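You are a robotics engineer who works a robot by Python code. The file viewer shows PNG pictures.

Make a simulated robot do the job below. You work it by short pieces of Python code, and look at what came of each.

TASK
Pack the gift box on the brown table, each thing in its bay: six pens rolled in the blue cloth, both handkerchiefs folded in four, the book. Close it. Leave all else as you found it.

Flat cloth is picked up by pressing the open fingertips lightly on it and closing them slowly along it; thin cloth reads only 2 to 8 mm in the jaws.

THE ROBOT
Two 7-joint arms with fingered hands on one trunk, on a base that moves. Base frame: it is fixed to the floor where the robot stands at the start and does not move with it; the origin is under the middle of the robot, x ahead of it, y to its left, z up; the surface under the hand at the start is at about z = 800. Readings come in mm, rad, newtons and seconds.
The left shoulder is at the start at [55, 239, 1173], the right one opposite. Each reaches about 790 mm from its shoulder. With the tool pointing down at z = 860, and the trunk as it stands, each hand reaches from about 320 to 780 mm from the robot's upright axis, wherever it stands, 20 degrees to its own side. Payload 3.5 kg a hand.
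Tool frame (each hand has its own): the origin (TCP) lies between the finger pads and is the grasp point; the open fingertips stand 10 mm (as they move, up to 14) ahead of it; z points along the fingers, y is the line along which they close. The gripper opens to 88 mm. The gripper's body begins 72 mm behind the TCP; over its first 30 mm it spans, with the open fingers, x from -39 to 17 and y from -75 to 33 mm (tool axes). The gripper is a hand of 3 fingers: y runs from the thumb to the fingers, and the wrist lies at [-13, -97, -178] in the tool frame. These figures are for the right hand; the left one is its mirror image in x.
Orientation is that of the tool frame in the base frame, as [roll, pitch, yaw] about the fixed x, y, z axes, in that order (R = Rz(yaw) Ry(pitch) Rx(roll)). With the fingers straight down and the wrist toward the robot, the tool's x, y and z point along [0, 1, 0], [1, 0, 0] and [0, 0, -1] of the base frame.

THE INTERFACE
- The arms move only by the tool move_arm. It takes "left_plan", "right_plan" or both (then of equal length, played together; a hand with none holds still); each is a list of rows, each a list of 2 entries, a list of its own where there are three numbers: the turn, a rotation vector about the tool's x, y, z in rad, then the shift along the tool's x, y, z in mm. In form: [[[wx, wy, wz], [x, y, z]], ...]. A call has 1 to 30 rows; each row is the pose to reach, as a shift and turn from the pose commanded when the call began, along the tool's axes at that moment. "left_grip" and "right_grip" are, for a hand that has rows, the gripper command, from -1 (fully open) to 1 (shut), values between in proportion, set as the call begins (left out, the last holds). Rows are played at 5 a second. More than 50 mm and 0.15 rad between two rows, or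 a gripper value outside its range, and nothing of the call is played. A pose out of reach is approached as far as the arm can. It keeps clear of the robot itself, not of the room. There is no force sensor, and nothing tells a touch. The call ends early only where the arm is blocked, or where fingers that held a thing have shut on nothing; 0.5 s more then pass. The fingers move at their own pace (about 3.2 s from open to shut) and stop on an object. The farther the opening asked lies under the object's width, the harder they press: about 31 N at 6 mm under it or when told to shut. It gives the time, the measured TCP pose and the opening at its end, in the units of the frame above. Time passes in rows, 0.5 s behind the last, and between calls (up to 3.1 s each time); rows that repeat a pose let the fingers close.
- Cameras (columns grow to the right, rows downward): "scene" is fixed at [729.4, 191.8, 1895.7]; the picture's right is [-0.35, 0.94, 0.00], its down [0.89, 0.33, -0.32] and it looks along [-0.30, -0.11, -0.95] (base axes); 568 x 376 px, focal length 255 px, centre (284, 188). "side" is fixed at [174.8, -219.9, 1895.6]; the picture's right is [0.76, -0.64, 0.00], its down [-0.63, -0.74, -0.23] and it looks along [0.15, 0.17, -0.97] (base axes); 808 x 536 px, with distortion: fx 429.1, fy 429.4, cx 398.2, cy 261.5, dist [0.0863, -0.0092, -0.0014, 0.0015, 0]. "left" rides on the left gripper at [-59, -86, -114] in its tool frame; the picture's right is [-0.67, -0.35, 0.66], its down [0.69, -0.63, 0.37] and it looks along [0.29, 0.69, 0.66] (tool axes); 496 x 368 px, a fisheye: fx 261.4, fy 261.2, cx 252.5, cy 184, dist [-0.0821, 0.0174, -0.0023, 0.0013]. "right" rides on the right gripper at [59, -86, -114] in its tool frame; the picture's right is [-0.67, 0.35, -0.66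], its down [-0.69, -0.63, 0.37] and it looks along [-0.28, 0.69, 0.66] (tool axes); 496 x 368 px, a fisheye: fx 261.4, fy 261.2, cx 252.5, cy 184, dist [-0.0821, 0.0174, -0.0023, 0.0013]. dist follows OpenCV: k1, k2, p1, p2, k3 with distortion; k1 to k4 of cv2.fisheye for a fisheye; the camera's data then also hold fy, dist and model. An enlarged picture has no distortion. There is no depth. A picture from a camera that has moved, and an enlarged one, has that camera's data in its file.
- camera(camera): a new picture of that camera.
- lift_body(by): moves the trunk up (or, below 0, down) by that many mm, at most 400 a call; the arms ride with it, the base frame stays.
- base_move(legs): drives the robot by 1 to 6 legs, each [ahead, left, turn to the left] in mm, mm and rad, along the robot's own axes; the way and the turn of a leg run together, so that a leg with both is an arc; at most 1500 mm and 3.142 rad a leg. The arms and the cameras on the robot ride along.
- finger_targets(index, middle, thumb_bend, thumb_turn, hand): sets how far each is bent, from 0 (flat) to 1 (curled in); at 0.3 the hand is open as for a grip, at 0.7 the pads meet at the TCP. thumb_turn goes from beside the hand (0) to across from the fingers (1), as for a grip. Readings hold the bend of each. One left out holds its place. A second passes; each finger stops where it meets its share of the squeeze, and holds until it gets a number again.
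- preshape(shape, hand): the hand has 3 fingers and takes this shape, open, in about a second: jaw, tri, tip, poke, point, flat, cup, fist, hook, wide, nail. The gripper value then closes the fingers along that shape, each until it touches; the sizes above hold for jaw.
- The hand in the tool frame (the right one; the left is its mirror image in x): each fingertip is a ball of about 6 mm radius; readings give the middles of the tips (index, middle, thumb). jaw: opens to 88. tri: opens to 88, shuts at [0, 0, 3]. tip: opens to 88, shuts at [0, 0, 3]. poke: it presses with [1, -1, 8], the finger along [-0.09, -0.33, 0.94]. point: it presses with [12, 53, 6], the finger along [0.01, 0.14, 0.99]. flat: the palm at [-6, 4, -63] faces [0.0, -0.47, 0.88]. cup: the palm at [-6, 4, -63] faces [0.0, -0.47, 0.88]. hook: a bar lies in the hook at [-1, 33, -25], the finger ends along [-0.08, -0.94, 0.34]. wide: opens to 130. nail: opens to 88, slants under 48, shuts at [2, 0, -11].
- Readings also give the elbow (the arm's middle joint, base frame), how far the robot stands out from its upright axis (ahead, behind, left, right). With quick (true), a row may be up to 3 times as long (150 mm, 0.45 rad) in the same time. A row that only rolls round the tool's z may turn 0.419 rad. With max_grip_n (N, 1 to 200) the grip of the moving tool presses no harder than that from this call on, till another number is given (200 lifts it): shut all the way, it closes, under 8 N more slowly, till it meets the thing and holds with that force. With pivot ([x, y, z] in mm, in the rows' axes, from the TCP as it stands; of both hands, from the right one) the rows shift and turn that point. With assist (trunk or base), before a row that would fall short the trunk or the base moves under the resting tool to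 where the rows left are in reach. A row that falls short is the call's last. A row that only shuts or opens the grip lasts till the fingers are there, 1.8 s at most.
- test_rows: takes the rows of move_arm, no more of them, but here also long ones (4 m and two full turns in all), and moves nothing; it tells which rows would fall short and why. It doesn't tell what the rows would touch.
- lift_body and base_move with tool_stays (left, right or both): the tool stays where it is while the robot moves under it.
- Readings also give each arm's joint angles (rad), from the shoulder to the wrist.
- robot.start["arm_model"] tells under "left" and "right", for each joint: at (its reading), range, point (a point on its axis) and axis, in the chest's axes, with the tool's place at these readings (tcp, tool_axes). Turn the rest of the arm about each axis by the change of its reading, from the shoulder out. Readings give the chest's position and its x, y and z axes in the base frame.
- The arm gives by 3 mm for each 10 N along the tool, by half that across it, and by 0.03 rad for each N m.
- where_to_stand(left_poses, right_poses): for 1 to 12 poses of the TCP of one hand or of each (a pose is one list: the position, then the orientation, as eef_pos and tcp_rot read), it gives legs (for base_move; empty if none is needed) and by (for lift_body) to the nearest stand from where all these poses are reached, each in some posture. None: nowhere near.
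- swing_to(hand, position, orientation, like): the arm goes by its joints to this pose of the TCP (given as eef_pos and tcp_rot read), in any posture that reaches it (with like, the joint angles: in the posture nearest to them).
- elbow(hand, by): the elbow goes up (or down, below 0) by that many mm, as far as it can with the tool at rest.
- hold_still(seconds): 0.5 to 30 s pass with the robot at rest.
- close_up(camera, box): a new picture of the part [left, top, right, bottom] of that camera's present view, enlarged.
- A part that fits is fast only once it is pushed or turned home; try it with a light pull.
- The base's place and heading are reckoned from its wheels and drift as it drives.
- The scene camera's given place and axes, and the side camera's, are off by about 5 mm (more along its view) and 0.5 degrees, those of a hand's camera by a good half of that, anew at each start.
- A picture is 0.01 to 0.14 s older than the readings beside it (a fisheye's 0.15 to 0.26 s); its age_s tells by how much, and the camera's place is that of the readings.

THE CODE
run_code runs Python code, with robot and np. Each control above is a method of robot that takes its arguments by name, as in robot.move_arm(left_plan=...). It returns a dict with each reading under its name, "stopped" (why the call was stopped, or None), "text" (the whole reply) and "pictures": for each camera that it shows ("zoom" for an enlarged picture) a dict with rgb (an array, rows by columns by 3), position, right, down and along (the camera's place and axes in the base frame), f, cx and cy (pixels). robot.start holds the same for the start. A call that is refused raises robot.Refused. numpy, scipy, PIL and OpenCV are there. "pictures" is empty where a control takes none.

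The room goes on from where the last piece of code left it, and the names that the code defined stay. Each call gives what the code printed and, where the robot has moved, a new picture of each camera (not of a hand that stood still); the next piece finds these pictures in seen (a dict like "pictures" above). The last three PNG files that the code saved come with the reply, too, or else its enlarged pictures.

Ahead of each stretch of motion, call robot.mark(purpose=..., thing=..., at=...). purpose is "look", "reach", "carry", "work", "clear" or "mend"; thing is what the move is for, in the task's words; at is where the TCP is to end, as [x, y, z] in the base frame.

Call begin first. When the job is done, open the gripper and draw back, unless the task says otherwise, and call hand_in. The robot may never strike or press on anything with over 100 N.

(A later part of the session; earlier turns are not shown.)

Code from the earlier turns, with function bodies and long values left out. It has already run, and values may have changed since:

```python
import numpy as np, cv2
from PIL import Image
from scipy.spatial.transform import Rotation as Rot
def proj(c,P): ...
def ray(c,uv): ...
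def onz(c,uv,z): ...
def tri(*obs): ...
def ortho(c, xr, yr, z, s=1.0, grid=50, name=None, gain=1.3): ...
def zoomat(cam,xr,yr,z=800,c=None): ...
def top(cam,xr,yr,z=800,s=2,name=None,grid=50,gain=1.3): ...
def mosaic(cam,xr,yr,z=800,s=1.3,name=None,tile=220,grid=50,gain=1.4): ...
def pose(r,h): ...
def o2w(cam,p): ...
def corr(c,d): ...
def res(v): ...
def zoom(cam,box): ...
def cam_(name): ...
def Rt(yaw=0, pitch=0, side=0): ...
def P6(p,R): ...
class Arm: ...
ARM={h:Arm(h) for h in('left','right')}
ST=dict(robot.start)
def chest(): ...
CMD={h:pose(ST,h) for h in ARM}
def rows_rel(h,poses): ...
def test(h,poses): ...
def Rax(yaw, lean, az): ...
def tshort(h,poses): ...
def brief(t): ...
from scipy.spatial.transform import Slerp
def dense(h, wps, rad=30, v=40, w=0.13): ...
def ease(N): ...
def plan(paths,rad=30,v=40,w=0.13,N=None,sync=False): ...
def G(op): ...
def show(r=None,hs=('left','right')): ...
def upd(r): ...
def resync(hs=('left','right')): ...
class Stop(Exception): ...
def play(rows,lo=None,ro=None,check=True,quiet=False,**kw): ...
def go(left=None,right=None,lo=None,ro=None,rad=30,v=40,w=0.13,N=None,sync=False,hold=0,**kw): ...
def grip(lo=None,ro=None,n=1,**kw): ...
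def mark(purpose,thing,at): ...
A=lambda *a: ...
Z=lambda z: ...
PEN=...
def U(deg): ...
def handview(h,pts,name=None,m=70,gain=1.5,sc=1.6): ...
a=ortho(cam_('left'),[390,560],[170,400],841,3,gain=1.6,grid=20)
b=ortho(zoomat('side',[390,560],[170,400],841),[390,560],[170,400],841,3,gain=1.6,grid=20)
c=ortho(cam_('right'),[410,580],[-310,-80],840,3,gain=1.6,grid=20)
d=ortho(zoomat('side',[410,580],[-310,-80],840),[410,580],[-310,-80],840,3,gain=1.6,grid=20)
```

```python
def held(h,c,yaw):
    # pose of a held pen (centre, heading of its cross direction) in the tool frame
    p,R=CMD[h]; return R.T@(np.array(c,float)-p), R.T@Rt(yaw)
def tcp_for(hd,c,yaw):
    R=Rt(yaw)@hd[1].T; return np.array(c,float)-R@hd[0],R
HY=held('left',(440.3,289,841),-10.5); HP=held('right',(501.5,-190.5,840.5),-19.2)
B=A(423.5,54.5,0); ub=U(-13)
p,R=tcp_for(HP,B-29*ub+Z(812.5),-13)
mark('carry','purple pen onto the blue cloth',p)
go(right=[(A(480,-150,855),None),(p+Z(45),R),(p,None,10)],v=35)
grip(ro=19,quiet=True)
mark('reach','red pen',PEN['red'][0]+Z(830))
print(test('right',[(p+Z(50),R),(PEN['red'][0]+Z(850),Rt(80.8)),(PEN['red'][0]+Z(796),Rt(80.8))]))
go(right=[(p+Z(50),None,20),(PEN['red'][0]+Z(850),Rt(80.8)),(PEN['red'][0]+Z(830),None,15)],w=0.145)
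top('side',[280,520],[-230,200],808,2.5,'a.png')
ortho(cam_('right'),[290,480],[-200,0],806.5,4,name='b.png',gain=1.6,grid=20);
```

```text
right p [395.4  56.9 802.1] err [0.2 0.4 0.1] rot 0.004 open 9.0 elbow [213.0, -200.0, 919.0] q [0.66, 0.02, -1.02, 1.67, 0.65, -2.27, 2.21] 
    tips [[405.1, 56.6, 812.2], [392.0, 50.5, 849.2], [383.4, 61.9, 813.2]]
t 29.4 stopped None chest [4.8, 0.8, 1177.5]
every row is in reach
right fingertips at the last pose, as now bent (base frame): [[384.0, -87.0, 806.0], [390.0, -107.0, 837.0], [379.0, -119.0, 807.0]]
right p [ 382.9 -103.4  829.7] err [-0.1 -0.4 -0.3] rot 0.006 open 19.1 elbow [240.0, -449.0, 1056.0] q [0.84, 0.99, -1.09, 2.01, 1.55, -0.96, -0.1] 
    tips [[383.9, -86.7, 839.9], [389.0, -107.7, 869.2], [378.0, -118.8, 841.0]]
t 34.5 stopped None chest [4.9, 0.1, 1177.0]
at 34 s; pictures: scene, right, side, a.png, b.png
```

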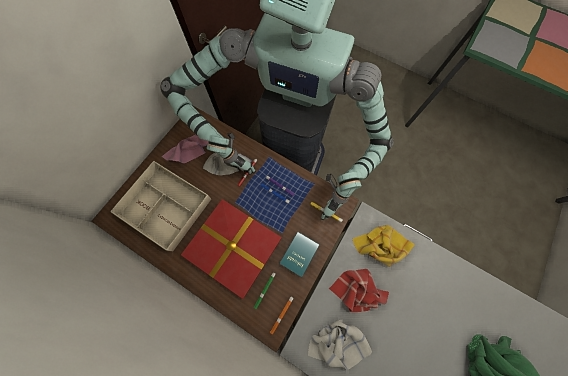

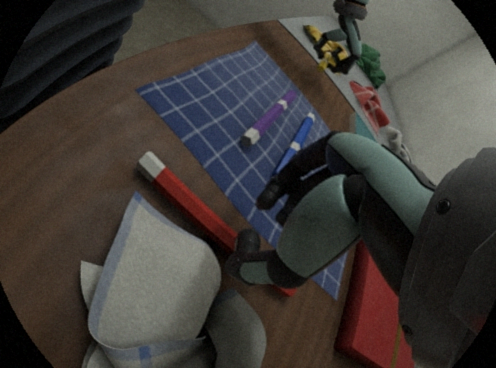

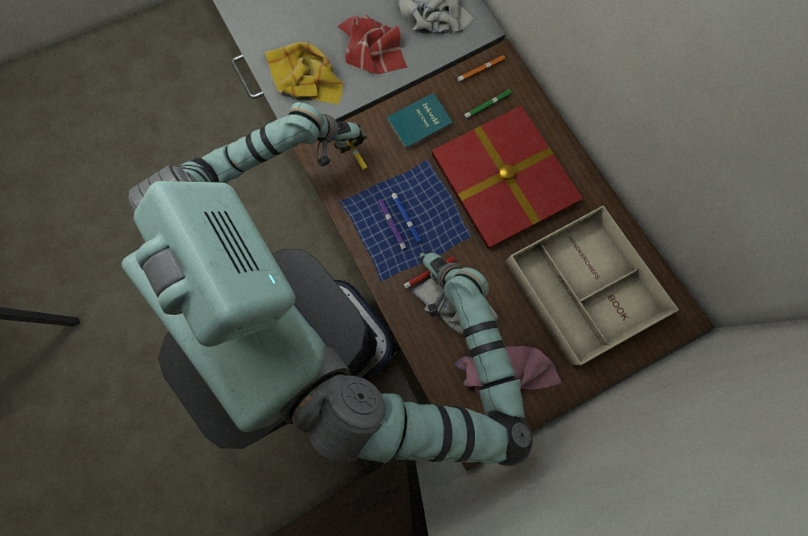

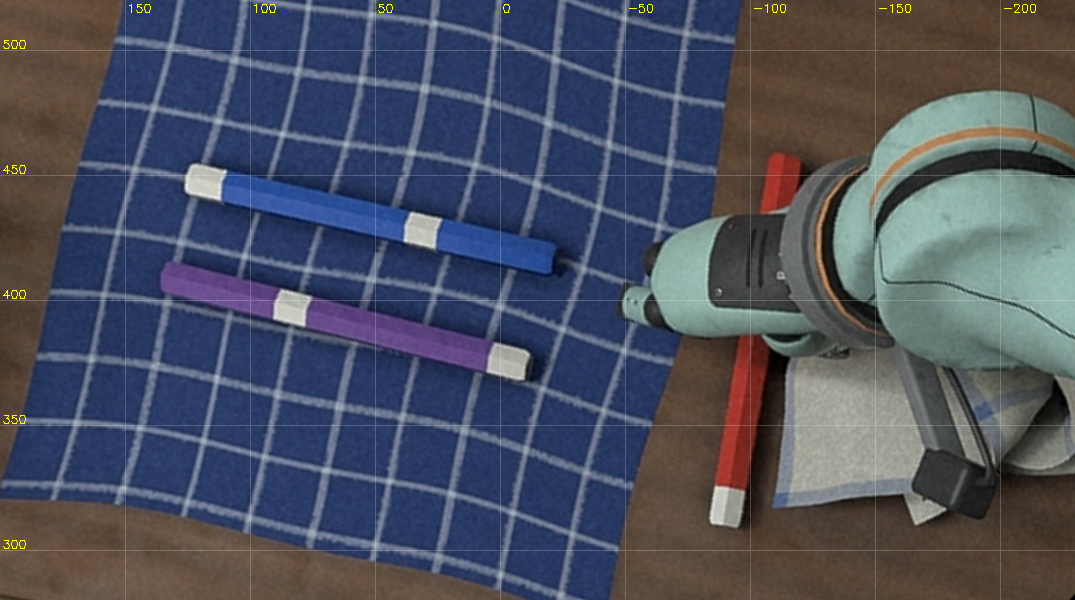

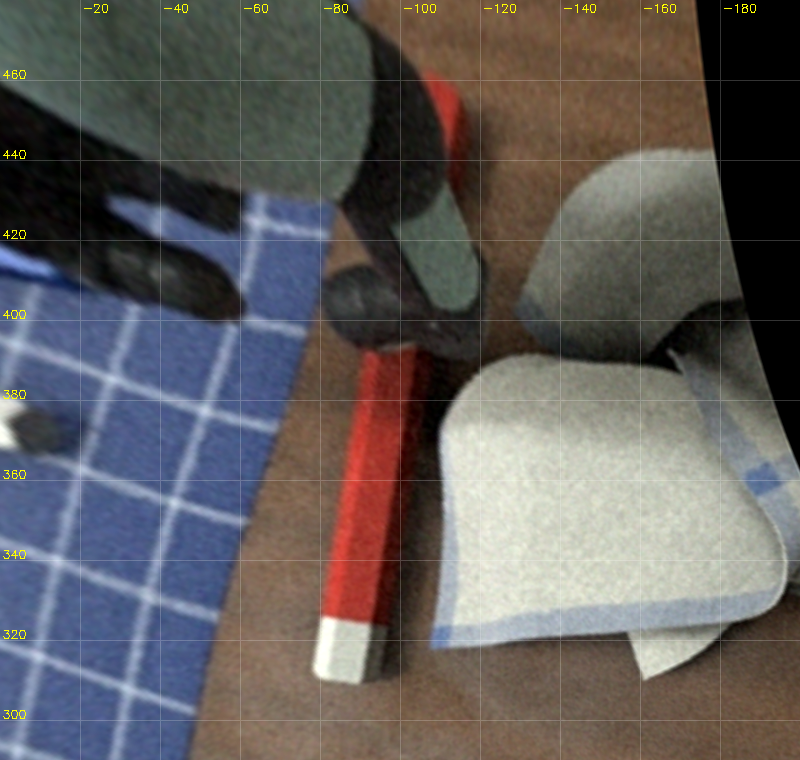

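```python
P1=A(392,62,0); ub=U(-13.2)
p,R=tcp_for(HY,P1+14.3*ub+Z(819.5),-13.5)
pr=A(383,-103,0)+U(-9.2)*8
mark('carry','yellow pen onto the blue cloth; right hand to the red pen',p)
go(left=[(A(430,200,860),None),(p+Z(35),R),(p,None,10)],right=[(pr+Z(815),None),(pr+Z(795.3),None,6)],v=35)
mark('reach','red pen (yellow pen let go)',pr+Z(795.3))
grip(lo=18,ro=0,max_grip_n=5)
mark('carry','red pen (left hand draws back)',pr+Z(850))
try: go(left=[(p+Z(45),None,15),(A(480,240,900),Rt(-20))],right=[(pr+Z(825),None,6),(pr+Z(850),None,12)])
except Stop as e: print(e)
top('side',[280,520],[-230,200],808,2.5,'a.png')
a=ortho(cam_('right'),[290,480],[-200,0],861,3,gain=1.6,grid=20); b=ortho(zoomat('side',[290,480],[-200,0],861),[290,480],[-200,0],861,3,gain=1.6,grid=20)
Image.fromarray(np.hstack([a,b])).save('b.png')
```

```text
left p [409.   59.4 808.3] err [-0.2 -0.2 -0.2] rot 0.002 open 9.0 elbow [132.0, 289.0, 884.0] q [0.31, 0.24, -0.63, 2.04, 0.53, -1.79, 1.12] 
    tips [[417.0, 54.2, 818.2], [408.6, 67.1, 856.2], [397.0, 58.8, 820.0]]
right p [ 391.2 -104.9  795.9] err [ 0.3 -0.6  0.6] rot 0.006 open 19.1 elbow [238.0, -440.0, 1038.0] q [0.8, 0.93, -1.11, 1.9, 1.53, -0.91, -0.2] 
    tips [[392.2, -88.2, 806.1], [397.3, -109.2, 835.4], [386.3, -120.3, 807.2]]
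t 37.2 stopped None chest [4.8, -0.2, 1177.0]
left p [409.1  59.3 808.5] err [-0.1 -0.3  0. ] rot 0.0 open 18.3 elbow [132.0, 289.0, 884.0] q [0.31, 0.24, -0.63, 2.04, 0.54, -1.79, 1.12] 
    tips [[423.8, 53.8, 818.6], [407.8, 66.9, 850.5], [392.9, 60.7, 820.2]]
right p [ 390.8 -104.7  795.5] err [-0.1 -0.4  0.2] rot 0.006 open 10.5 elbow [238.0, -440.0, 1038.0] q [0.8, 0.93, -1.11, 1.9, 1.53, -0.91, -0.2] 
    tips [[389.2, -95.3, 806.8], [396.8, -108.6, 840.4], [387.3, -118.4, 808.1]]
t 38.5 stopped None chest [4.9, -0.3, 1177.0]
left p [480.2 239.8 900.3] err [ 0.2 -0.2  0.3] rot 0.004 open 18.7 elbow [167.0, 404.0, 946.0] q [0.41, 0.63, -0.14, 2.04, 1.22, -1.8, 0.75] 
    tips [[494.1, 232.4, 910.3], [479.2, 246.9, 940.2], [464.4, 243.2, 912.1]]
right p [ 390.7 -104.4  850.4] err [-0.2 -0.1  0.4] rot 0.006 open 9.4 elbow [247.0, -450.0, 1069.0] q [0.88, 1.01, -1.08, 2.02, 1.61, -0.98, -0.09] 
    tips [[389.1, -95.0, 861.7], [397.0, -107.8, 898.9], [386.4, -117.3, 861.5]]
t 41.1 stopped None chest [5.0, -0.1, 1177.2]
at 41 s; pictures: scene, right, left, side, a.png, b.png
```

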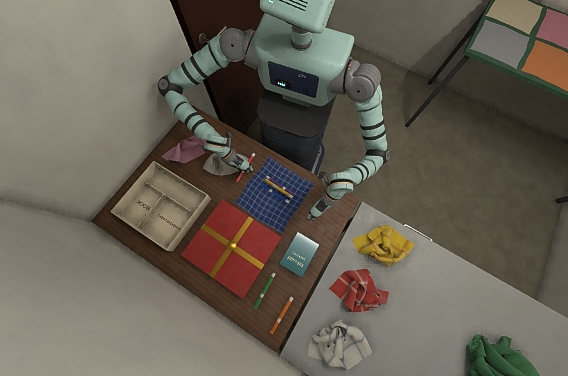

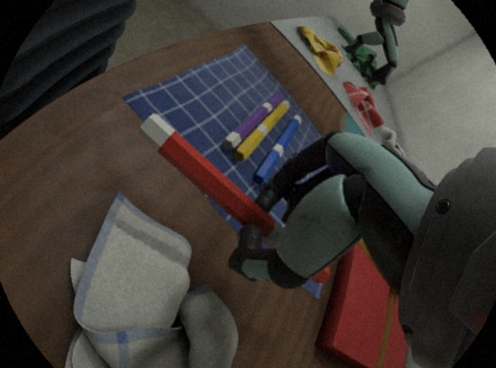

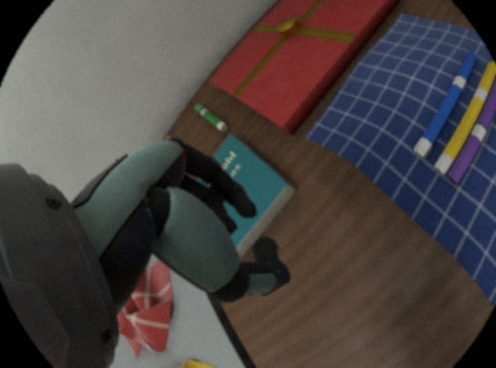

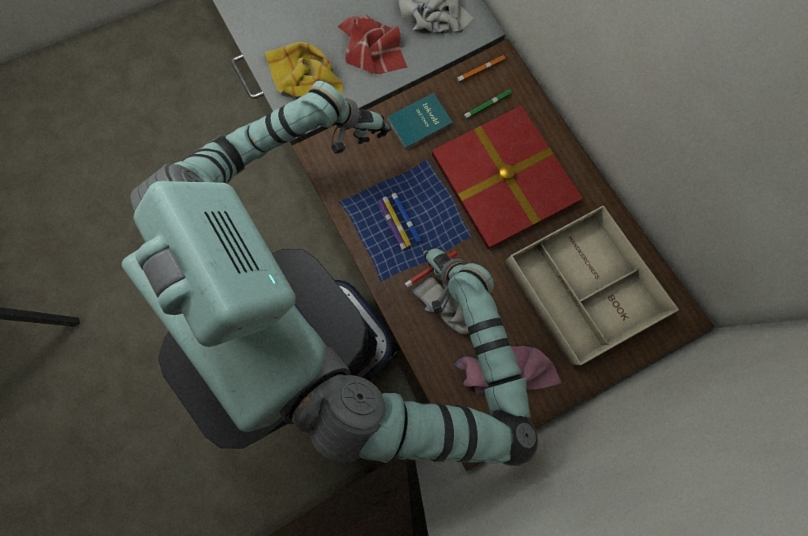

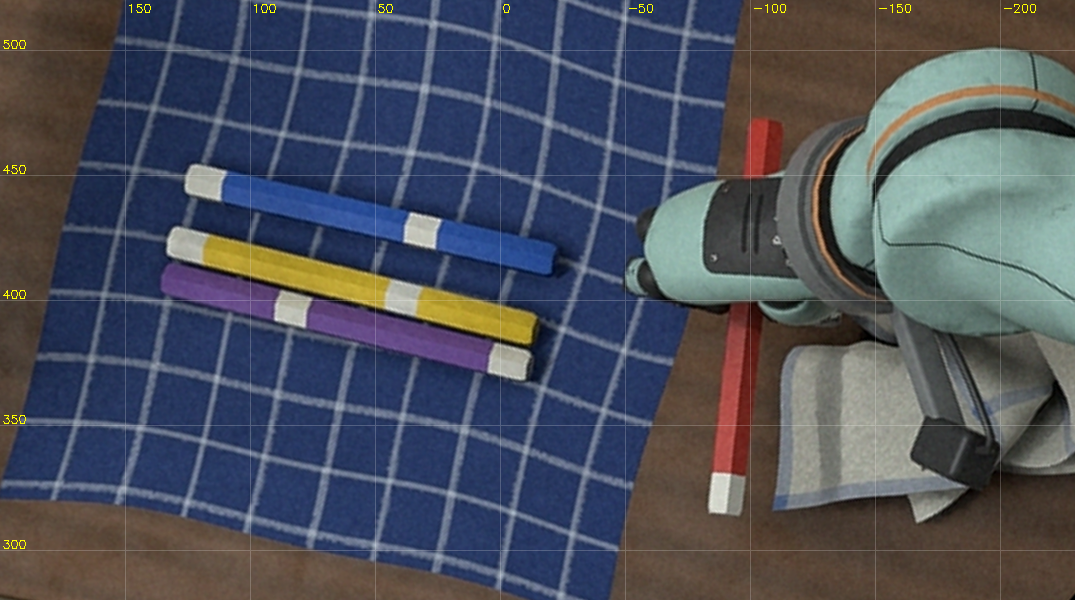

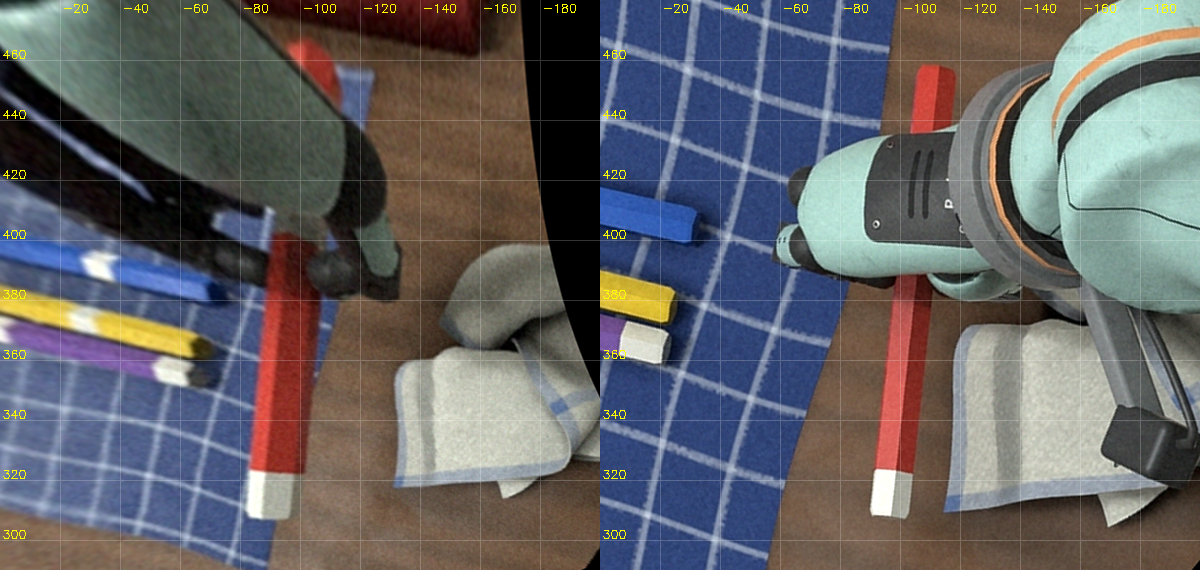

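```python
HR=held('right',(382.5,-104.7,863),84.1)
p,R=tcp_for(HR,A(419,55.7,821.5),-12.8)
mark('carry','red pen onto the blue cloth',p)
go(right=[(p+Z(38),R),(p,None,10)],v=35)
grip(ro=17,quiet=True)
mark('clear','red pen',A(440,-230,930))
go(right=[(p+Z(45),None,15),(A(440,-230,930),Rt(0))])
top('side',[280,520],[-130,200],808,3,'a.png')
mosaic('side',[230,520],[-560,-80],805,2.5,name='b.png',tile=300);
```

```text
right p [418.5  47.4 809. ] err [0.1 0.1 0.5] rot 0.002 open 9.4 elbow [237.0, -209.0, 933.0] q [0.74, 0.07, -1.02, 1.65, 0.74, -2.26, 2.26] 
    tips [[428.1, 47.8, 820.2], [414.6, 41.4, 857.5], [406.2, 53.2, 820.2]]
t 45.2 stopped None chest [4.9, 0.7, 1177.4]
right p [ 440.4 -230.7  930.6] err [ 0.4 -0.7  0.6] rot 0.008 open 17.2 elbow [176.0, -450.0, 993.0] q [0.48, 0.86, -0.36, 2.29, 1.22, -1.98, 1.5] 
    tips [[454.9, -228.7, 941.0], [436.6, -237.3, 970.4], [425.3, -228.7, 941.2]]
t 49.0 stopped None chest [4.9, -0.2, 1177.0]
at 49 s; pictures: scene, right, side, a.png, b.png
```

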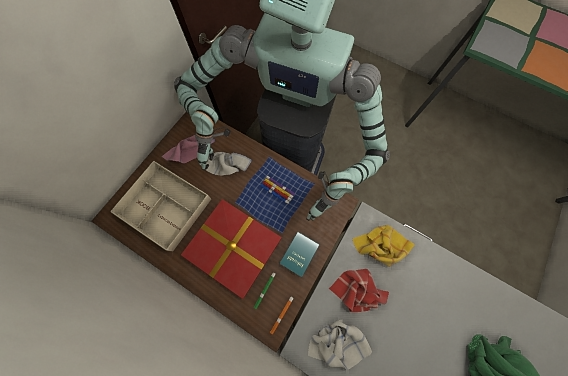

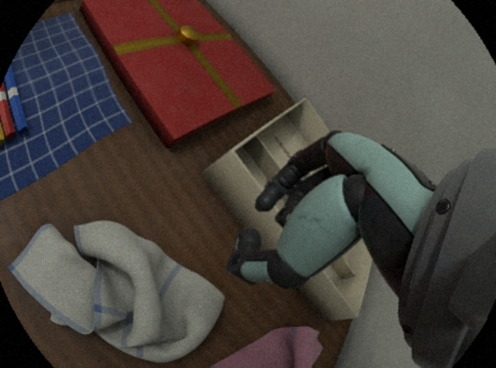

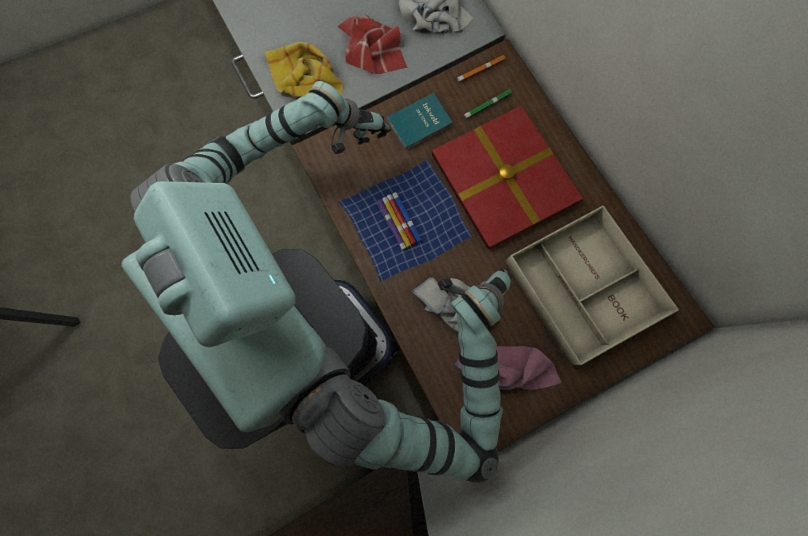

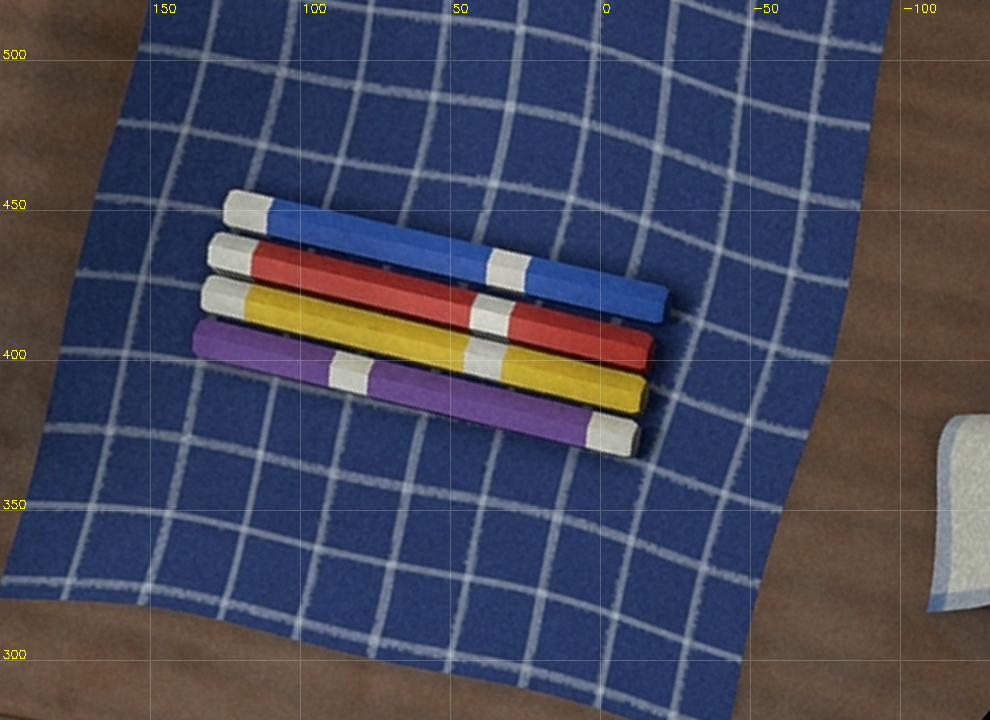

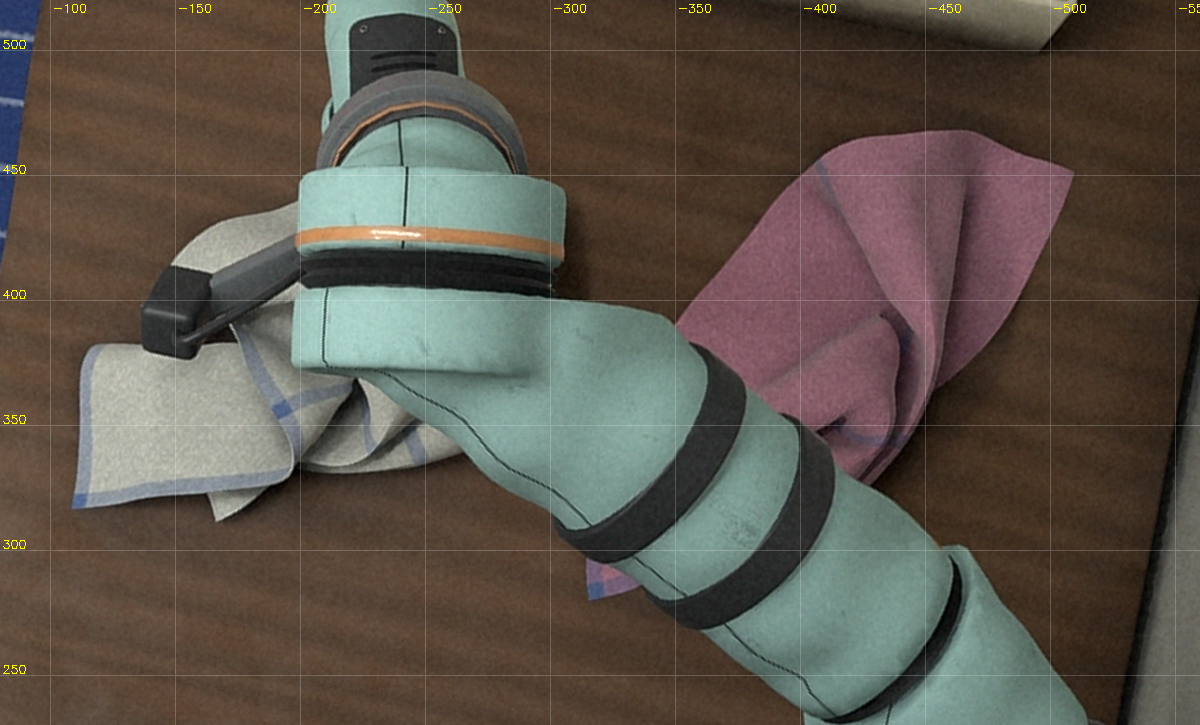

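```python
s_=zoom('side',[200,60,420,200]); c_=zoom('scene',[270,180,450,376])
mark('reach','green pen',A(660,200,900))
print(test('left',[(A(660,200,900),Rax(60,25,-9))]))
go(left=[(A(660,200,900),Rax(60,25,-9))],right=[(A(560,-230,950),Rt(0,20))],lo=25,w=0.145)
def lift(by,stay='both'):
    r=upd(robot.lift_body(by=by,tool_stays=stay)); show(r); ch=chest(); print('pitch',np.degrees(np.arcsin(-ch[1][2,0])).round(1),'shoulder',(ch[0]+ch[1]@[50,239.6,1.7]).round(0),r['trunk travel left (down, up)']); resync(); return r
lift(-120)
Image.fromarray(s_['rgb']).save('a.png'); Image.fromarray(c_['rgb']).save('b.png')
```

```text
every row is in reach
left fingertips at the last pose, as now bent (base frame): [[664.0, 212.0, 912.0], [636.0, 203.0, 933.0], [649.0, 185.0, 909.0]]
left p [660.1 198.7 899.9] err [ 0.1 -1.3 -0.1] rot 0.004 open 24.6 elbow [278.0, 250.0, 967.0] q [0.84, 0.18, -0.26, 1.31, 0.17, -1.78, 2.11] 
    tips [[665.6, 214.8, 911.7], [637.0, 201.3, 933.1], [646.6, 182.6, 908.1]]
right p [ 559.9 -230.7  949.6] err [-0.1 -0.7 -0.4] rot 0.005 open 17.2 elbow [204.0, -424.0, 986.0] q [0.57, 0.77, -0.4, 2.01, 0.7, -1.48, 1.21] 
    tips [[570.0, -228.7, 964.3], [542.7, -237.2, 985.8], [542.1, -228.7, 954.4]]
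t 51.9 stopped None chest [5.2, -0.4, 1177.3]
left p [659.9 199.6 903.5] err [-0.1 -0.4  3.5] rot 0.006 open 24.6 elbow [331.0, 216.0, 853.0] q [1.04, 0.1, -0.03, 1.68, 0.28, -2.24, 2.0] 
    tips [[665.4, 215.7, 915.4], [636.8, 202.2, 936.7], [646.3, 183.5, 911.6]]
right p [ 559.6 -230.9  952.1] err [-0.4 -0.9  2.1] rot 0.006 open 17.2 elbow [283.0, -434.0, 908.0] q [0.86, 0.88, -0.18, 2.25, 1.18, -2.0, 1.44] 
    tips [[569.6, -228.9, 966.8], [542.4, -237.4, 988.2], [541.8, -228.9, 956.8]]
t 54.2 stopped the arm was blocked; the commanded pose is now the measured one chest [49.4, -0.7, 1059.9]
pitch 14.9 shoulder [  98.  239. 1049.] [-140.0, 314.0]
at 54 s; pictures: scene, right, left, side, a.png, b.png
```

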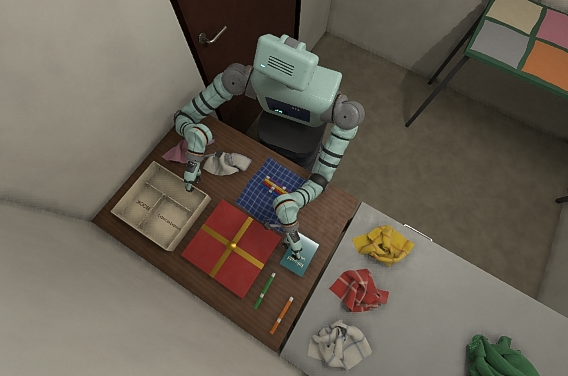

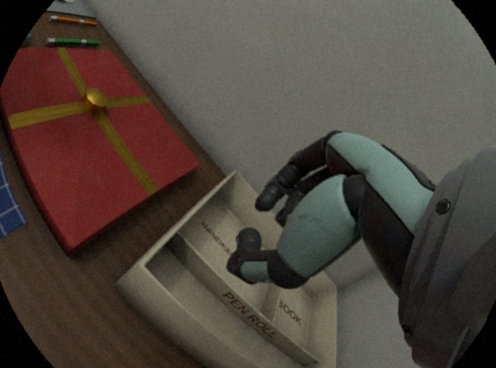

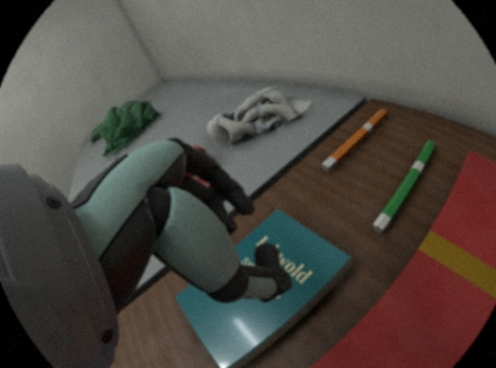

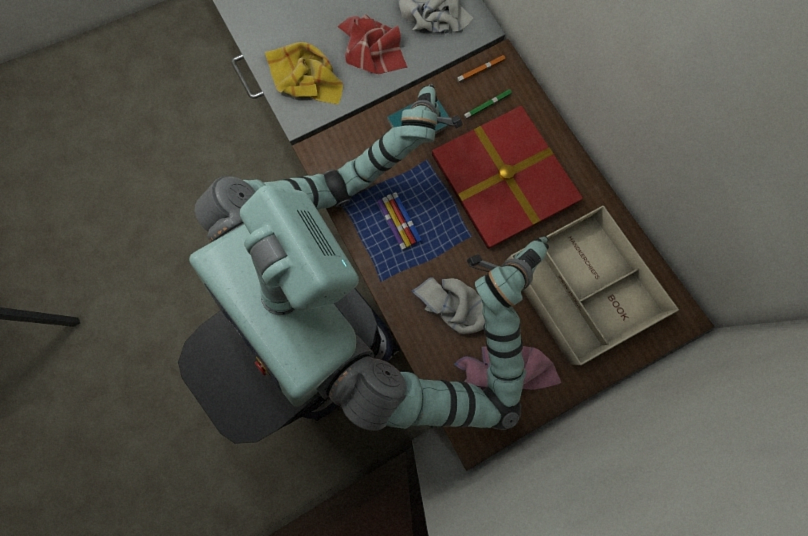

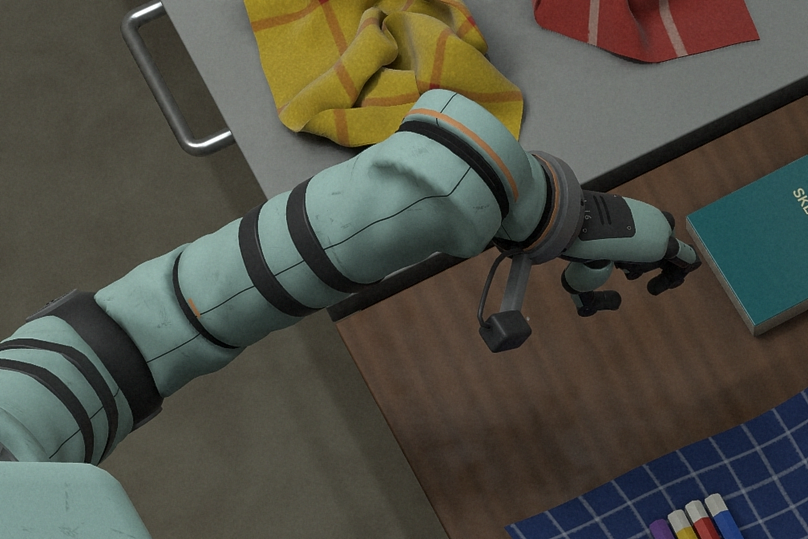

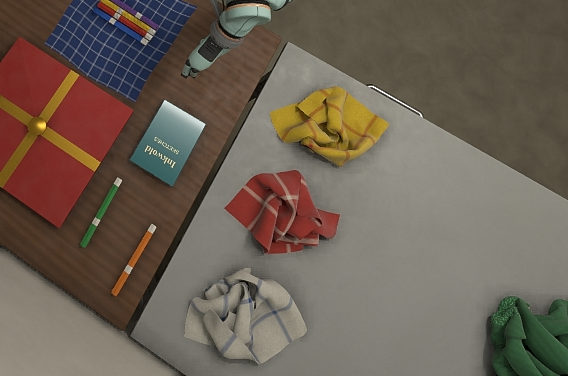

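```python
mark('mend','left elbow off the table',CMD['left'][0])
r=upd(robot.elbow(hand='left',by=200)); show(r); print(r['text'].split('\n')[-1])
resync()
top('side',[250,600],[-130,330],805,2,'a.png')
```

```text
left p [659.6 200.3 902.6] err [-0.3  0.7 -0.9] rot 0.005 open 24.6 elbow [376.0, 378.0, 1051.0] q [1.58, 0.92, -1.22, 1.7, 1.38, -2.12, 2.98] 
    tips [[665.0, 216.4, 914.5], [636.3, 202.9, 935.7], [646.0, 184.2, 910.7]]
right p [ 559.8 -230.5  951.8] err [ 0.2  0.4 -0.3] rot 0.0 open 17.2 elbow [283.0, -434.0, 908.0] q [0.86, 0.88, -0.18, 2.25, 1.18, -2.0, 1.44] 
    tips [[569.8, -228.5, 966.5], [542.6, -237.0, 987.9], [542.0, -228.5, 956.5]]
t 55.9 stopped None chest [49.5, -0.3, 1059.5]
chest axes: [[0.9662, 0.0001, -0.2579], [0.0, 1.0, 0.0003], [0.2579, -0.0002, 0.9662]]
at 56 s; pictures: scene, side, a.png
```

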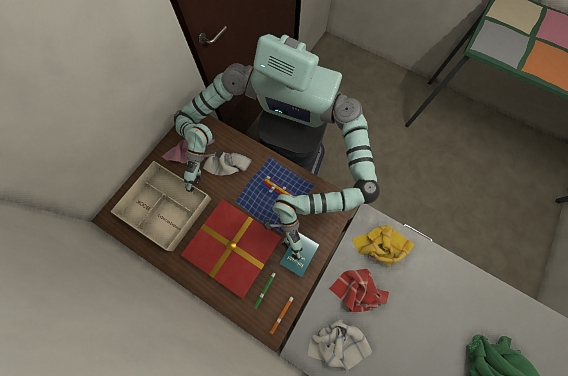

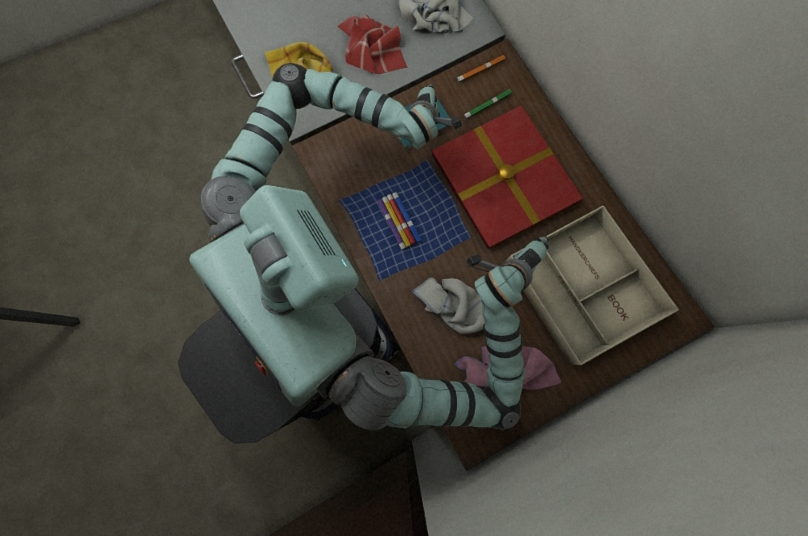

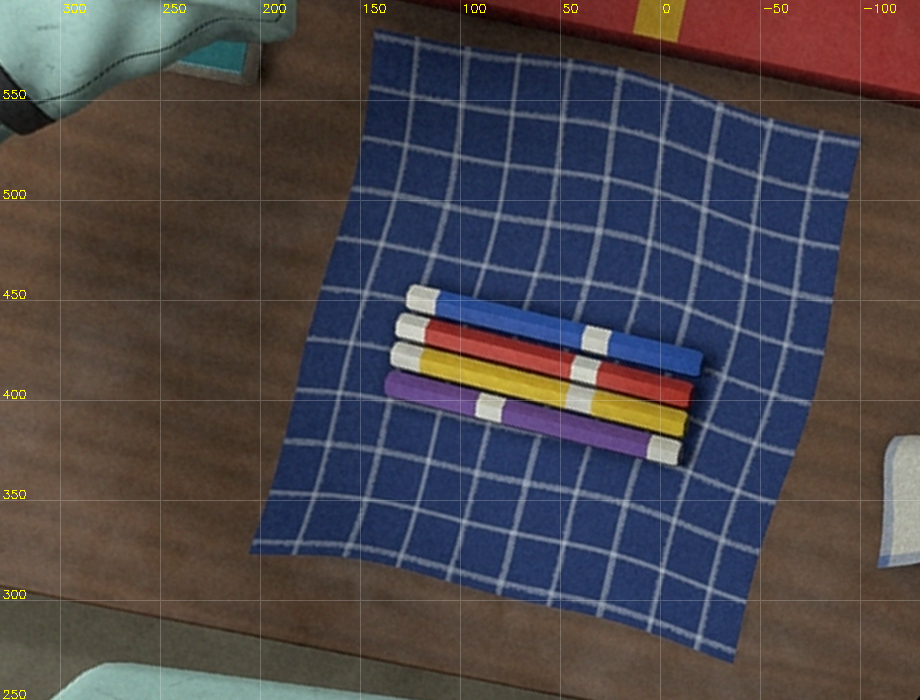

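```python
def chest_at(bx,by,th,lf):
    pit=np.radians(6.43-lf*8.5/110); x=5+305*(np.sin(pit)-0.112); z=1177+lf+305*(np.cos(pit)-0.9937)
    Rz=Rot.from_euler('z',th,degrees=True).as_matrix()
    return Rz@A(x,0,z)+A(bx,by,0),Rz@Rot.from_euler('y',pit).as_matrix()
rng=np.random.default_rng(0)
def sols(h,p,R,ch,q=None,n=12):
    a=ARM[h]; q=np.array(ST[h+'_joint angles']) if q is None else q; out=[]; best=1e9
    for i in range(n):
        q0=np.clip(q+(rng.normal(size=7)*0.6 if i else 0),a.rng[:,0],a.rng[:,1])
        s,e=a.ik(np.array(p,float),R,q0,ch); best=min(best,e)
        if e<1.5: out.append((s,a.fk(s,ch)[2][3]))
    return out,best
for base in[(0,0,0,-110),(0,0,0,-180),(0,0,-22,-110),(25,0,-22,-110),(25,0,-22,-150),(30,50,-30,-110),(40,100,-35,-110),(50,150,-45,-110)]:
    ch=chest_at(*base); sh=ch[0]+ch[1]@[50,239.6,1.7]; o=[]
    for p,yaw,lean in[((866,257,798),79,30),((866,257,798),79,40),((866,257,798),-101,35),((815,161,798),81,25),((815,161,798),-99,30)]:
        w=np.array(p)+Rax(yaw,lean,-10)@[13,-97,-178]; o.append(round(np.linalg.norm(w-sh)))
    print(base,sh.round(0),o)
a=ARM['left']; print(np.linalg.norm(a.pt[3]-a.pt[1]),np.linalg.norm(a.pt[5]-a.pt[3]))
q=np.array(ST['left_joint angles']); q[3]=0.05; pts=a.fk(q,chest())[2]; print('max',np.linalg.norm(pts[5]-pts[1]))
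```

```text
(0, 0, 0, -110) [  98.  240. 1047.] [662, 642, 714, 643, 663]
(0, 0, 0, -180) [124. 240. 964.] [628, 605, 682, 611, 630]
(0, 0, -22, -110) [ 181.  185. 1047.] [577, 558, 647, 551, 586]
(25, 0, -22, -110) [ 206.  185. 1047.] [553, 534, 623, 527, 562]
(25, 0, -22, -150) [ 220.  180. 1000.] [532, 511, 606, 506, 543]
(30, 50, -30, -110) [ 235.  208. 1047.] [525, 506, 589, 505, 530]
(40, 100, -35, -110) [ 258.  240. 1047.] [505, 487, 559, 492, 505]
(50, 150, -45, -110) [ 289.  250. 1047.] [477, 458, 527, 467, 474]
302.532527176831 287.35032625699245
max 588.3264726937641
at 56 s; pictures: none, as the robot has not moved
```

```python
def family(h,p,R,ch,q=None):
    # walk along the self-motion from a solution near q; returns list of (q, elbow)
    a=ARM[h]; p=np.array(p,float); S,b=sols(h,p,R,ch,q,n=6)
    if not S: return [],b
    q=np.array(ST[h+'_joint angles']) if q is None else q
    s0=min(S,key=lambda s:np.abs(s[0]-q).sum())[0]; out=[]
    for sg in(1,-1):
        s=s0.copy(); prev=None; br=[]
        for i in range(60):
            t,Rc,pts,axs=a.fk(s,ch); br.append((s.copy(),pts[3]))
            J=np.vstack([np.cross(axs,t-pts).T/200,axs.T]); nv=np.linalg.svd(J)[2][-1]
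            if prev is None: nv*=sg
            elif nv@prev<0: nv=-nv
            prev=nv; s2=s+0.12*nv
            if (s2<a.rng[:,0]+.03).any() or (s2>a.rng[:,1]-.03).any(): break
            s,e=a.ik(p,R,s2,ch,n=10)
            if e>1.5: break
        out=br[::-1] if sg==1 else out+br[1:]
    return out,b
def fam(h,p,R,ch,q=None,tag=''):
    F,b=family(h,p,R,ch,q)
    if not F: print(tag,'none',round(b,1)); return
    idx=np.linspace(0,len(F)-1,4).astype(int)
    print(tag); 
    for i in idx: print('    ',F[i][1].round(0),F[i][0].round(2))
ch=chest_at(0,0,-30,-110)
fam('left',*CMD['left'],ch,tag='now')
fam('left',(815,161,798),Rax(81,25,-9),ch,tag='green81')
fam('left',(866,257,798),Rax(79,30,-11),ch,tag='orange79')
q0=np.array([1,0.6,-.5,1,0.5,-1,0])
fam('left',(815,161,798),Rax(-99,35,-9),ch,q0,tag='green-99')
fam('left',(412,57,815),Rax(-13,25,-103),ch,q0,tag='place low')
fam('left',(412,57,815),Rax(-13,25,-103),chest_at(0,0,-30,0),q0,tag='place high')
fam('right',*CMD['right'],ch,tag='right')
```

```text
now
     [394. 336. 892.] [ 0.41  1.    0.22  2.15  1.44 -2.82  2.96]
     [394. 336. 892.] [ 0.41  1.    0.22  2.15  1.44 -2.82  2.96]
     [394. 336. 892.] [ 0.41  1.    0.22  2.15  1.44 -2.82  2.96]
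     [394. 336. 892.] [ 0.41  1.    0.22  2.15  1.44 -2.82  2.96]
green81
     [488. 253. 984.] [ 1.08  1.14 -0.8   1.19  1.21 -1.91  2.96]
     [447. 133. 864.] [ 0.96  0.46  0.44  1.18  0.07 -1.93  2.25]
     [442. -11. 943.] [ 1.46  0.09  1.52  1.2  -1.16 -1.17  1.58]
     [ 475.   -2. 1092.] [ 1.97  0.36  2.53  1.19 -2.68 -0.52  1.9 ]
orange79
     [ 508.   80. 1064.] [ 1.81  0.61  2.51  0.93 -2.55 -0.44  1.67]
     [476.  95. 919.] [ 1.24  0.41  1.25  0.94 -0.74 -1.18  1.59]
     [475. 264. 956.] [ 0.93  1.08 -0.39  0.92  0.82 -1.54  2.5 ]
     [ 507.  209. 1098.] [ 1.81  1.17 -2.51  0.93  1.75 -0.85  2.74]
green-99
     [ 515.  133. 1066.] [ 1.76  0.78  2.53  0.91 -0.71 -1.66 -2.38]
     [493. 124. 946.] [ 1.31  0.54  1.57  0.93  0.62 -2.12 -1.73]
     [455. 261. 911.] [ 0.79  0.9   0.37  0.91  1.75 -1.62 -1.43]
     [ 465.  314. 1025.] [ 1.03  1.4  -1.02  0.92  2.81 -0.97 -1.87]
place low none 73.5
place high
     [ 423.  345. 1177.] [ 1.18  1.44 -2.11  2.4  -0.06 -1.11  2.96]
     [ 341.  418. 1103.] [ 0.2   1.42 -0.95  2.4   0.2  -0.98  2.33]
     [175. 400. 956.] [-0.32  0.72 -0.15  2.37  0.66 -1.15  1.32]
     [ 63. 133. 889.] [-0.19 -0.36  0.43  2.38  0.9  -1.72  0.39]
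right
     [ 200. -270. 1282.] [ 2.72  0.3  -2.53  1.69  0.33 -0.35  2.92]
     [ 204. -400. 1215.] [ 2.32  0.64 -1.95  1.71  1.   -0.74  1.89]
     [ 214. -436.  993.] [ 1.51  0.5  -0.88  1.7   1.03 -1.48  1.3 ]
     [ 215. -225.  873.] [ 1.14 -0.34 -0.02  1.68  0.47 -1.82  0.49]
at 56 s; pictures: none, as the robot has not moved
```

```python
def track(h,q,poses,ch,W=None,sub=3):
    a=ARM[h]; q=np.array(q,float); out=[]; p0,R0=a.fk(q,ch)[:2]
    for p,R in poses:
        rv=Rot.from_matrix(R0.T@R).as_rotvec()
        for k in range(1,sub+1):
            q,e=a.ik(p0+(p-p0)*k/sub,R0@Rot.from_rotvec(rv*k/sub).as_matrix(),q,ch,n=12)
        p0,R0=p,R; pts=a.fk(q,ch)[2]; out.append((q.copy(),pts[3],pts[5],e))
    return out
ch0=chest_at(0,0,0,0)
tests=[('left',[0.41,0.63,-0.14,2.04,1.22,-1.8,0.75],[(A(660,200,900),Rax(60,25,-9))],[0.84,0.18,-0.26,1.31,0.17,-1.78,2.11],[278,250,967]),
('right',[0.48,0.86,-0.36,2.29,1.22,-1.98,1.5],[(A(560,-230,950),Rt(0,20))],[0.57,0.77,-0.4,2.01,0.7,-1.48,1.21],[204,-424,986]),
('right',[0.66,0.02,-1.02,1.67,0.65,-2.27,2.21],[(A(395,57,852),Rt(-14.8)),(A(383,-103,850),Rt(80.8)),(A(383,-103,830),Rt(80.8))],[0.84,0.99,-1.09,2.01,1.55,-0.96,-0.1],[240,-449,1056]),
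('left',[0.606,-0.054,0.185,2.073,0.808,-2.403,0.846],[(A(402,267,890),Rt(-8.8)),(A(402,267,845),Rt(-8.8))],[0.06,0.27,0.07,2.24,0.92,-1.86,0.59],[58,322,880]),
('left',[0.38,0.24,-0.65,1.99,0.56,-1.82,1.2],[(A(421,52,858),Rt(-10.6)),(A(440,258,869),Rt(-9.6))],[0.222,0.613,-0.12,2.162,1.044,-1.754,0.867],[112,406,927]),
('right',[0.74,0.07,-1.02,1.65,0.74,-2.26,2.26],[(A(418,47,854),Rt(-16)),(A(440,-230,930),Rt(0))],[0.48,0.86,-0.36,2.29,1.22,-1.98,1.5],[176,-450,993])]
for h,q,ps,qe,el in tests:
    o=track(h,q,ps,ch0,sub=12)[-1]; print(o[0].round(2),o[1].round(0),'|',qe,el)
```

```text
[ 0.82  0.08 -0.12  1.3   0.02 -1.72  1.98] [271. 225. 960.] | [0.84, 0.18, -0.26, 1.31, 0.17, -1.78, 2.11] [278, 250, 967]
[ 0.57  0.76 -0.39  2.01  0.71 -1.49  1.21] [ 206. -421.  985.] | [0.57, 0.77, -0.4, 2.01, 0.7, -1.48, 1.21] [204, -424, 986]
[ 0.86  0.99 -1.11  2.01  1.55 -0.94 -0.1 ] [ 244. -448. 1061.] | [0.84, 0.99, -1.09, 2.01, 1.55, -0.96, -0.1] [240, -449, 1056]
[ 0.1   0.04  0.21  2.25  0.87 -1.97  0.41] [ 68. 257. 870.] | [0.06, 0.27, 0.07, 2.24, 0.92, -1.86, 0.59] [58, 322, 880]
[ 0.23  0.59 -0.11  2.16  1.04 -1.78  0.87] [114. 402. 924.] | [0.222, 0.613, -0.12, 2.162, 1.044, -1.754, 0.867] [112, 406, 927]
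[ 0.47  0.84 -0.35  2.28  1.22 -2.01  1.5 ] [ 177. -445.  989.] | [0.48, 0.86, -0.36, 2.29, 1.22, -1.98, 1.5] [176, -450, 993]
at 56 s; pictures: none, as the robot has not moved
```

```python
def edge_u(p): return p[0]*0.982-p[1]*0.19-238      # >0: over the table
def wall_d(p): return (p[0]-8)*0.19+(p[1]+529)*0.982  # distance from the right wall
def clear_of(pt,r):
    u=edge_u(pt); dz=pt[2]-801
    return (dz if u>0 else np.hypot(u,max(dz,0)))-r
def arm_clear(h,q,ch):
    pts=ARM[h].fk(q,ch)[2]
    seg=[pts[1]+(pts[3]-pts[1])*t for t in(.5,.75,1)]+[pts[3]+(pts[5]-pts[3])*t for t in(.25,.5,.75,1)]
    return min(clear_of(p,52) for p in seg),min(wall_d(p)-52 for p in seg)
def predict(rows,ch=None,q=None,verbose=False):
    ch=ch or chest(); out={}
    for h in rows:
        T=track(h,ST[h+'_joint angles'] if q is None else q,rows[h],ch,sub=2)
        c=np.array([arm_clear(h,t[0],ch) for t in T]); out[h]=(c.min(0),T[-1],max(t[3] for t in T))
        if verbose: print(h,'table/wall clearance',c.min(0).round(0),'end elbow',T[-1][1].round(0),'q',T[-1][0].round(2),'max err',round(out[h][2],1))
    return out
_play0=play
def play(rows,lo=None,ro=None,check=True,quiet=False,minclear=20,**kw):
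    if check:
        for h,(c,T,e) in predict(rows).items():
            if c.min()<minclear: raise Stop(f'{h} arm clearance {c}')
    return _play0(rows,lo,ro,check,quiet,**kw)
def sim_body(h,q,pose_,b0,b1,ride=False):
    a=ARM[h]; cs=[]
    for t in np.linspace(0,1,16)[1:]:
        ch=chest_at(*(np.array(b0)*(1-t)+np.array(b1)*t)); q,e=a.ik(pose_[0],pose_[1],q,ch,n=20); cs.append(arm_clear(h,q,ch)+(-e,))
    print(h,'body move: clear/err',np.min(cs,0).round(0),'elbow',a.fk(q,ch)[2][3].round(0),q.round(2)); return q
def sim_path(h,q,ps,ch):
    T=[];
    for p,R in ps:
        a=ARM[h]; p0,R0=a.fk(q,ch)[:2]; sl=Slerp([0,1],Rot.from_matrix([R0,R]))
        T+=track(h,q,[(p0+(np.array(p)-p0)*t,sl(t).as_matrix()) for t in np.linspace(0,1,13)[1:]],ch,sub=2); q=T[-1][0]
    c=np.array([arm_clear(h,t[0],ch) for t in T]); print(h,'path: clear',c.min(0).round(0),'err',round(max(t[3] for t in T),1),'elbow',T[-1][1].round(0),q.round(2)); return q
ch=chest_at(0,0,-30,-110)
for yaw in(30,10):
    w1=(A(735,180,890),Rax(yaw,25,-9))
    q=sim_path('left',ST['left_joint angles'],[w1],chest())
    q=sim_body('left',q,w1,(0,0,0,-110),(0,0,-30,-110))
    qa=sim_path('left',q,[(A(815,161,850),Rax(81,25,-9)),(A(815,161,798),Rax(81,25,-9))],ch)
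    qb=sim_path('left',q,[(A(815,161,850),Rax(-99,30,-9)),(A(815,161,798),Rax(-99,30,-9))],ch)
sim_body('right',np.array(ST['right_joint angles']),CMD['right'],(0,0,0,-110),(0,0,-30,-110))
```

```text
left path: clear [163. 699.] err 0.1 elbow [ 384.  363. 1044.] [ 1.59  0.87 -1.28  1.46  0.94 -1.46  2.21]
left body move: clear/err [163. 726.  -0.] elbow [ 415.  365. 1120.] [ 1.26  1.8  -1.29  1.99  0.97 -1.39  2.5 ]
left path: clear [101. 679.] err 0.4 elbow [486. 252. 976.] [ 1.06  1.12 -0.73  1.19  1.18 -1.93  2.95]
left path: clear [105. 740.] err 0.3 elbow [ 489.  273. 1070.] [ 1.52  1.37 -1.97  0.81 -0.21  1.03  0.51]
left path: clear [158. 701.] err 0.3 elbow [ 371.  388. 1051.] [ 1.58  0.96 -1.32  1.51  0.81 -1.13  1.85]
left body move: clear/err [158. 757.  -0.] elbow [ 396.  378. 1133.] [ 1.25  1.88 -1.35  2.01  0.71 -1.04  2.2 ]
left path: clear [101. 679.] err 0.4 elbow [486. 252. 976.] [ 1.06  1.12 -0.73  1.19  1.18 -1.93  2.95]
left path: clear [105. 737.] err 0.2 elbow [ 491.  267. 1075.] [ 1.57  1.35 -2.09  0.8  -0.11  1.04  0.47]
right body move: clear/err [55. 95. -0.] elbow [ 216. -399.  937.] [ 1.35  0.32 -0.63  1.69  0.94 -1.65  1.13]
at 56 s; pictures: none, as the robot has not moved
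```

```python
mark('reach','green pen',A(735,180,890))
go(left=[(A(735,180,890),Rax(35,25,-9))])
r=upd(robot.base_move(legs=[[0,0,-0.52]],tool_stays='both')); show(r); print(r['robot x, y, heading'],r['stands out']); resync()
```

```text
left p [734.6 180.  889. ] err [-0.4  0.  -1. ] rot 0.006 open 24.6 elbow [386.0, 357.0, 1038.0] q [1.57, 0.84, -1.24, 1.44, 0.97, -1.55, 2.28] 
    tips [[745.1, 190.6, 903.4], [712.3, 185.8, 922.4], [715.5, 169.3, 894.3]]
t 58.1 stopped None chest [49.7, -0.2, 1059.4]
left p [732.2 192.  889.3] err [-2.8 12.  -0.7] rot 0.017 open 24.6 elbow [412.0, 370.0, 1115.9] q [1.22, 1.77, -1.23, 1.98, 1.03, -1.47, 2.58] 
    tips [[742.4, 202.8, 903.7], [709.6, 197.5, 922.5], [713.3, 180.9, 894.6]]
right p [ 563.6 -221.6  950.8] err [ 3.8  8.9 -1. ] rot 0.015 open 17.2 elbow [222.0, -395.0, 934.0] q [1.34, 0.32, -0.63, 1.7, 0.94, -1.66, 1.14] 
    tips [[573.6, -219.4, 965.4], [546.5, -228.1, 987.0], [545.7, -219.8, 955.6]]
t 63.0 stopped None chest [43.9, -23.2, 1058.9]
[-0.0, -2.1, -0.502] [630.0, 250.0, 600.0, 310.0]
at 63 s; pictures: scene, right, left, side
```

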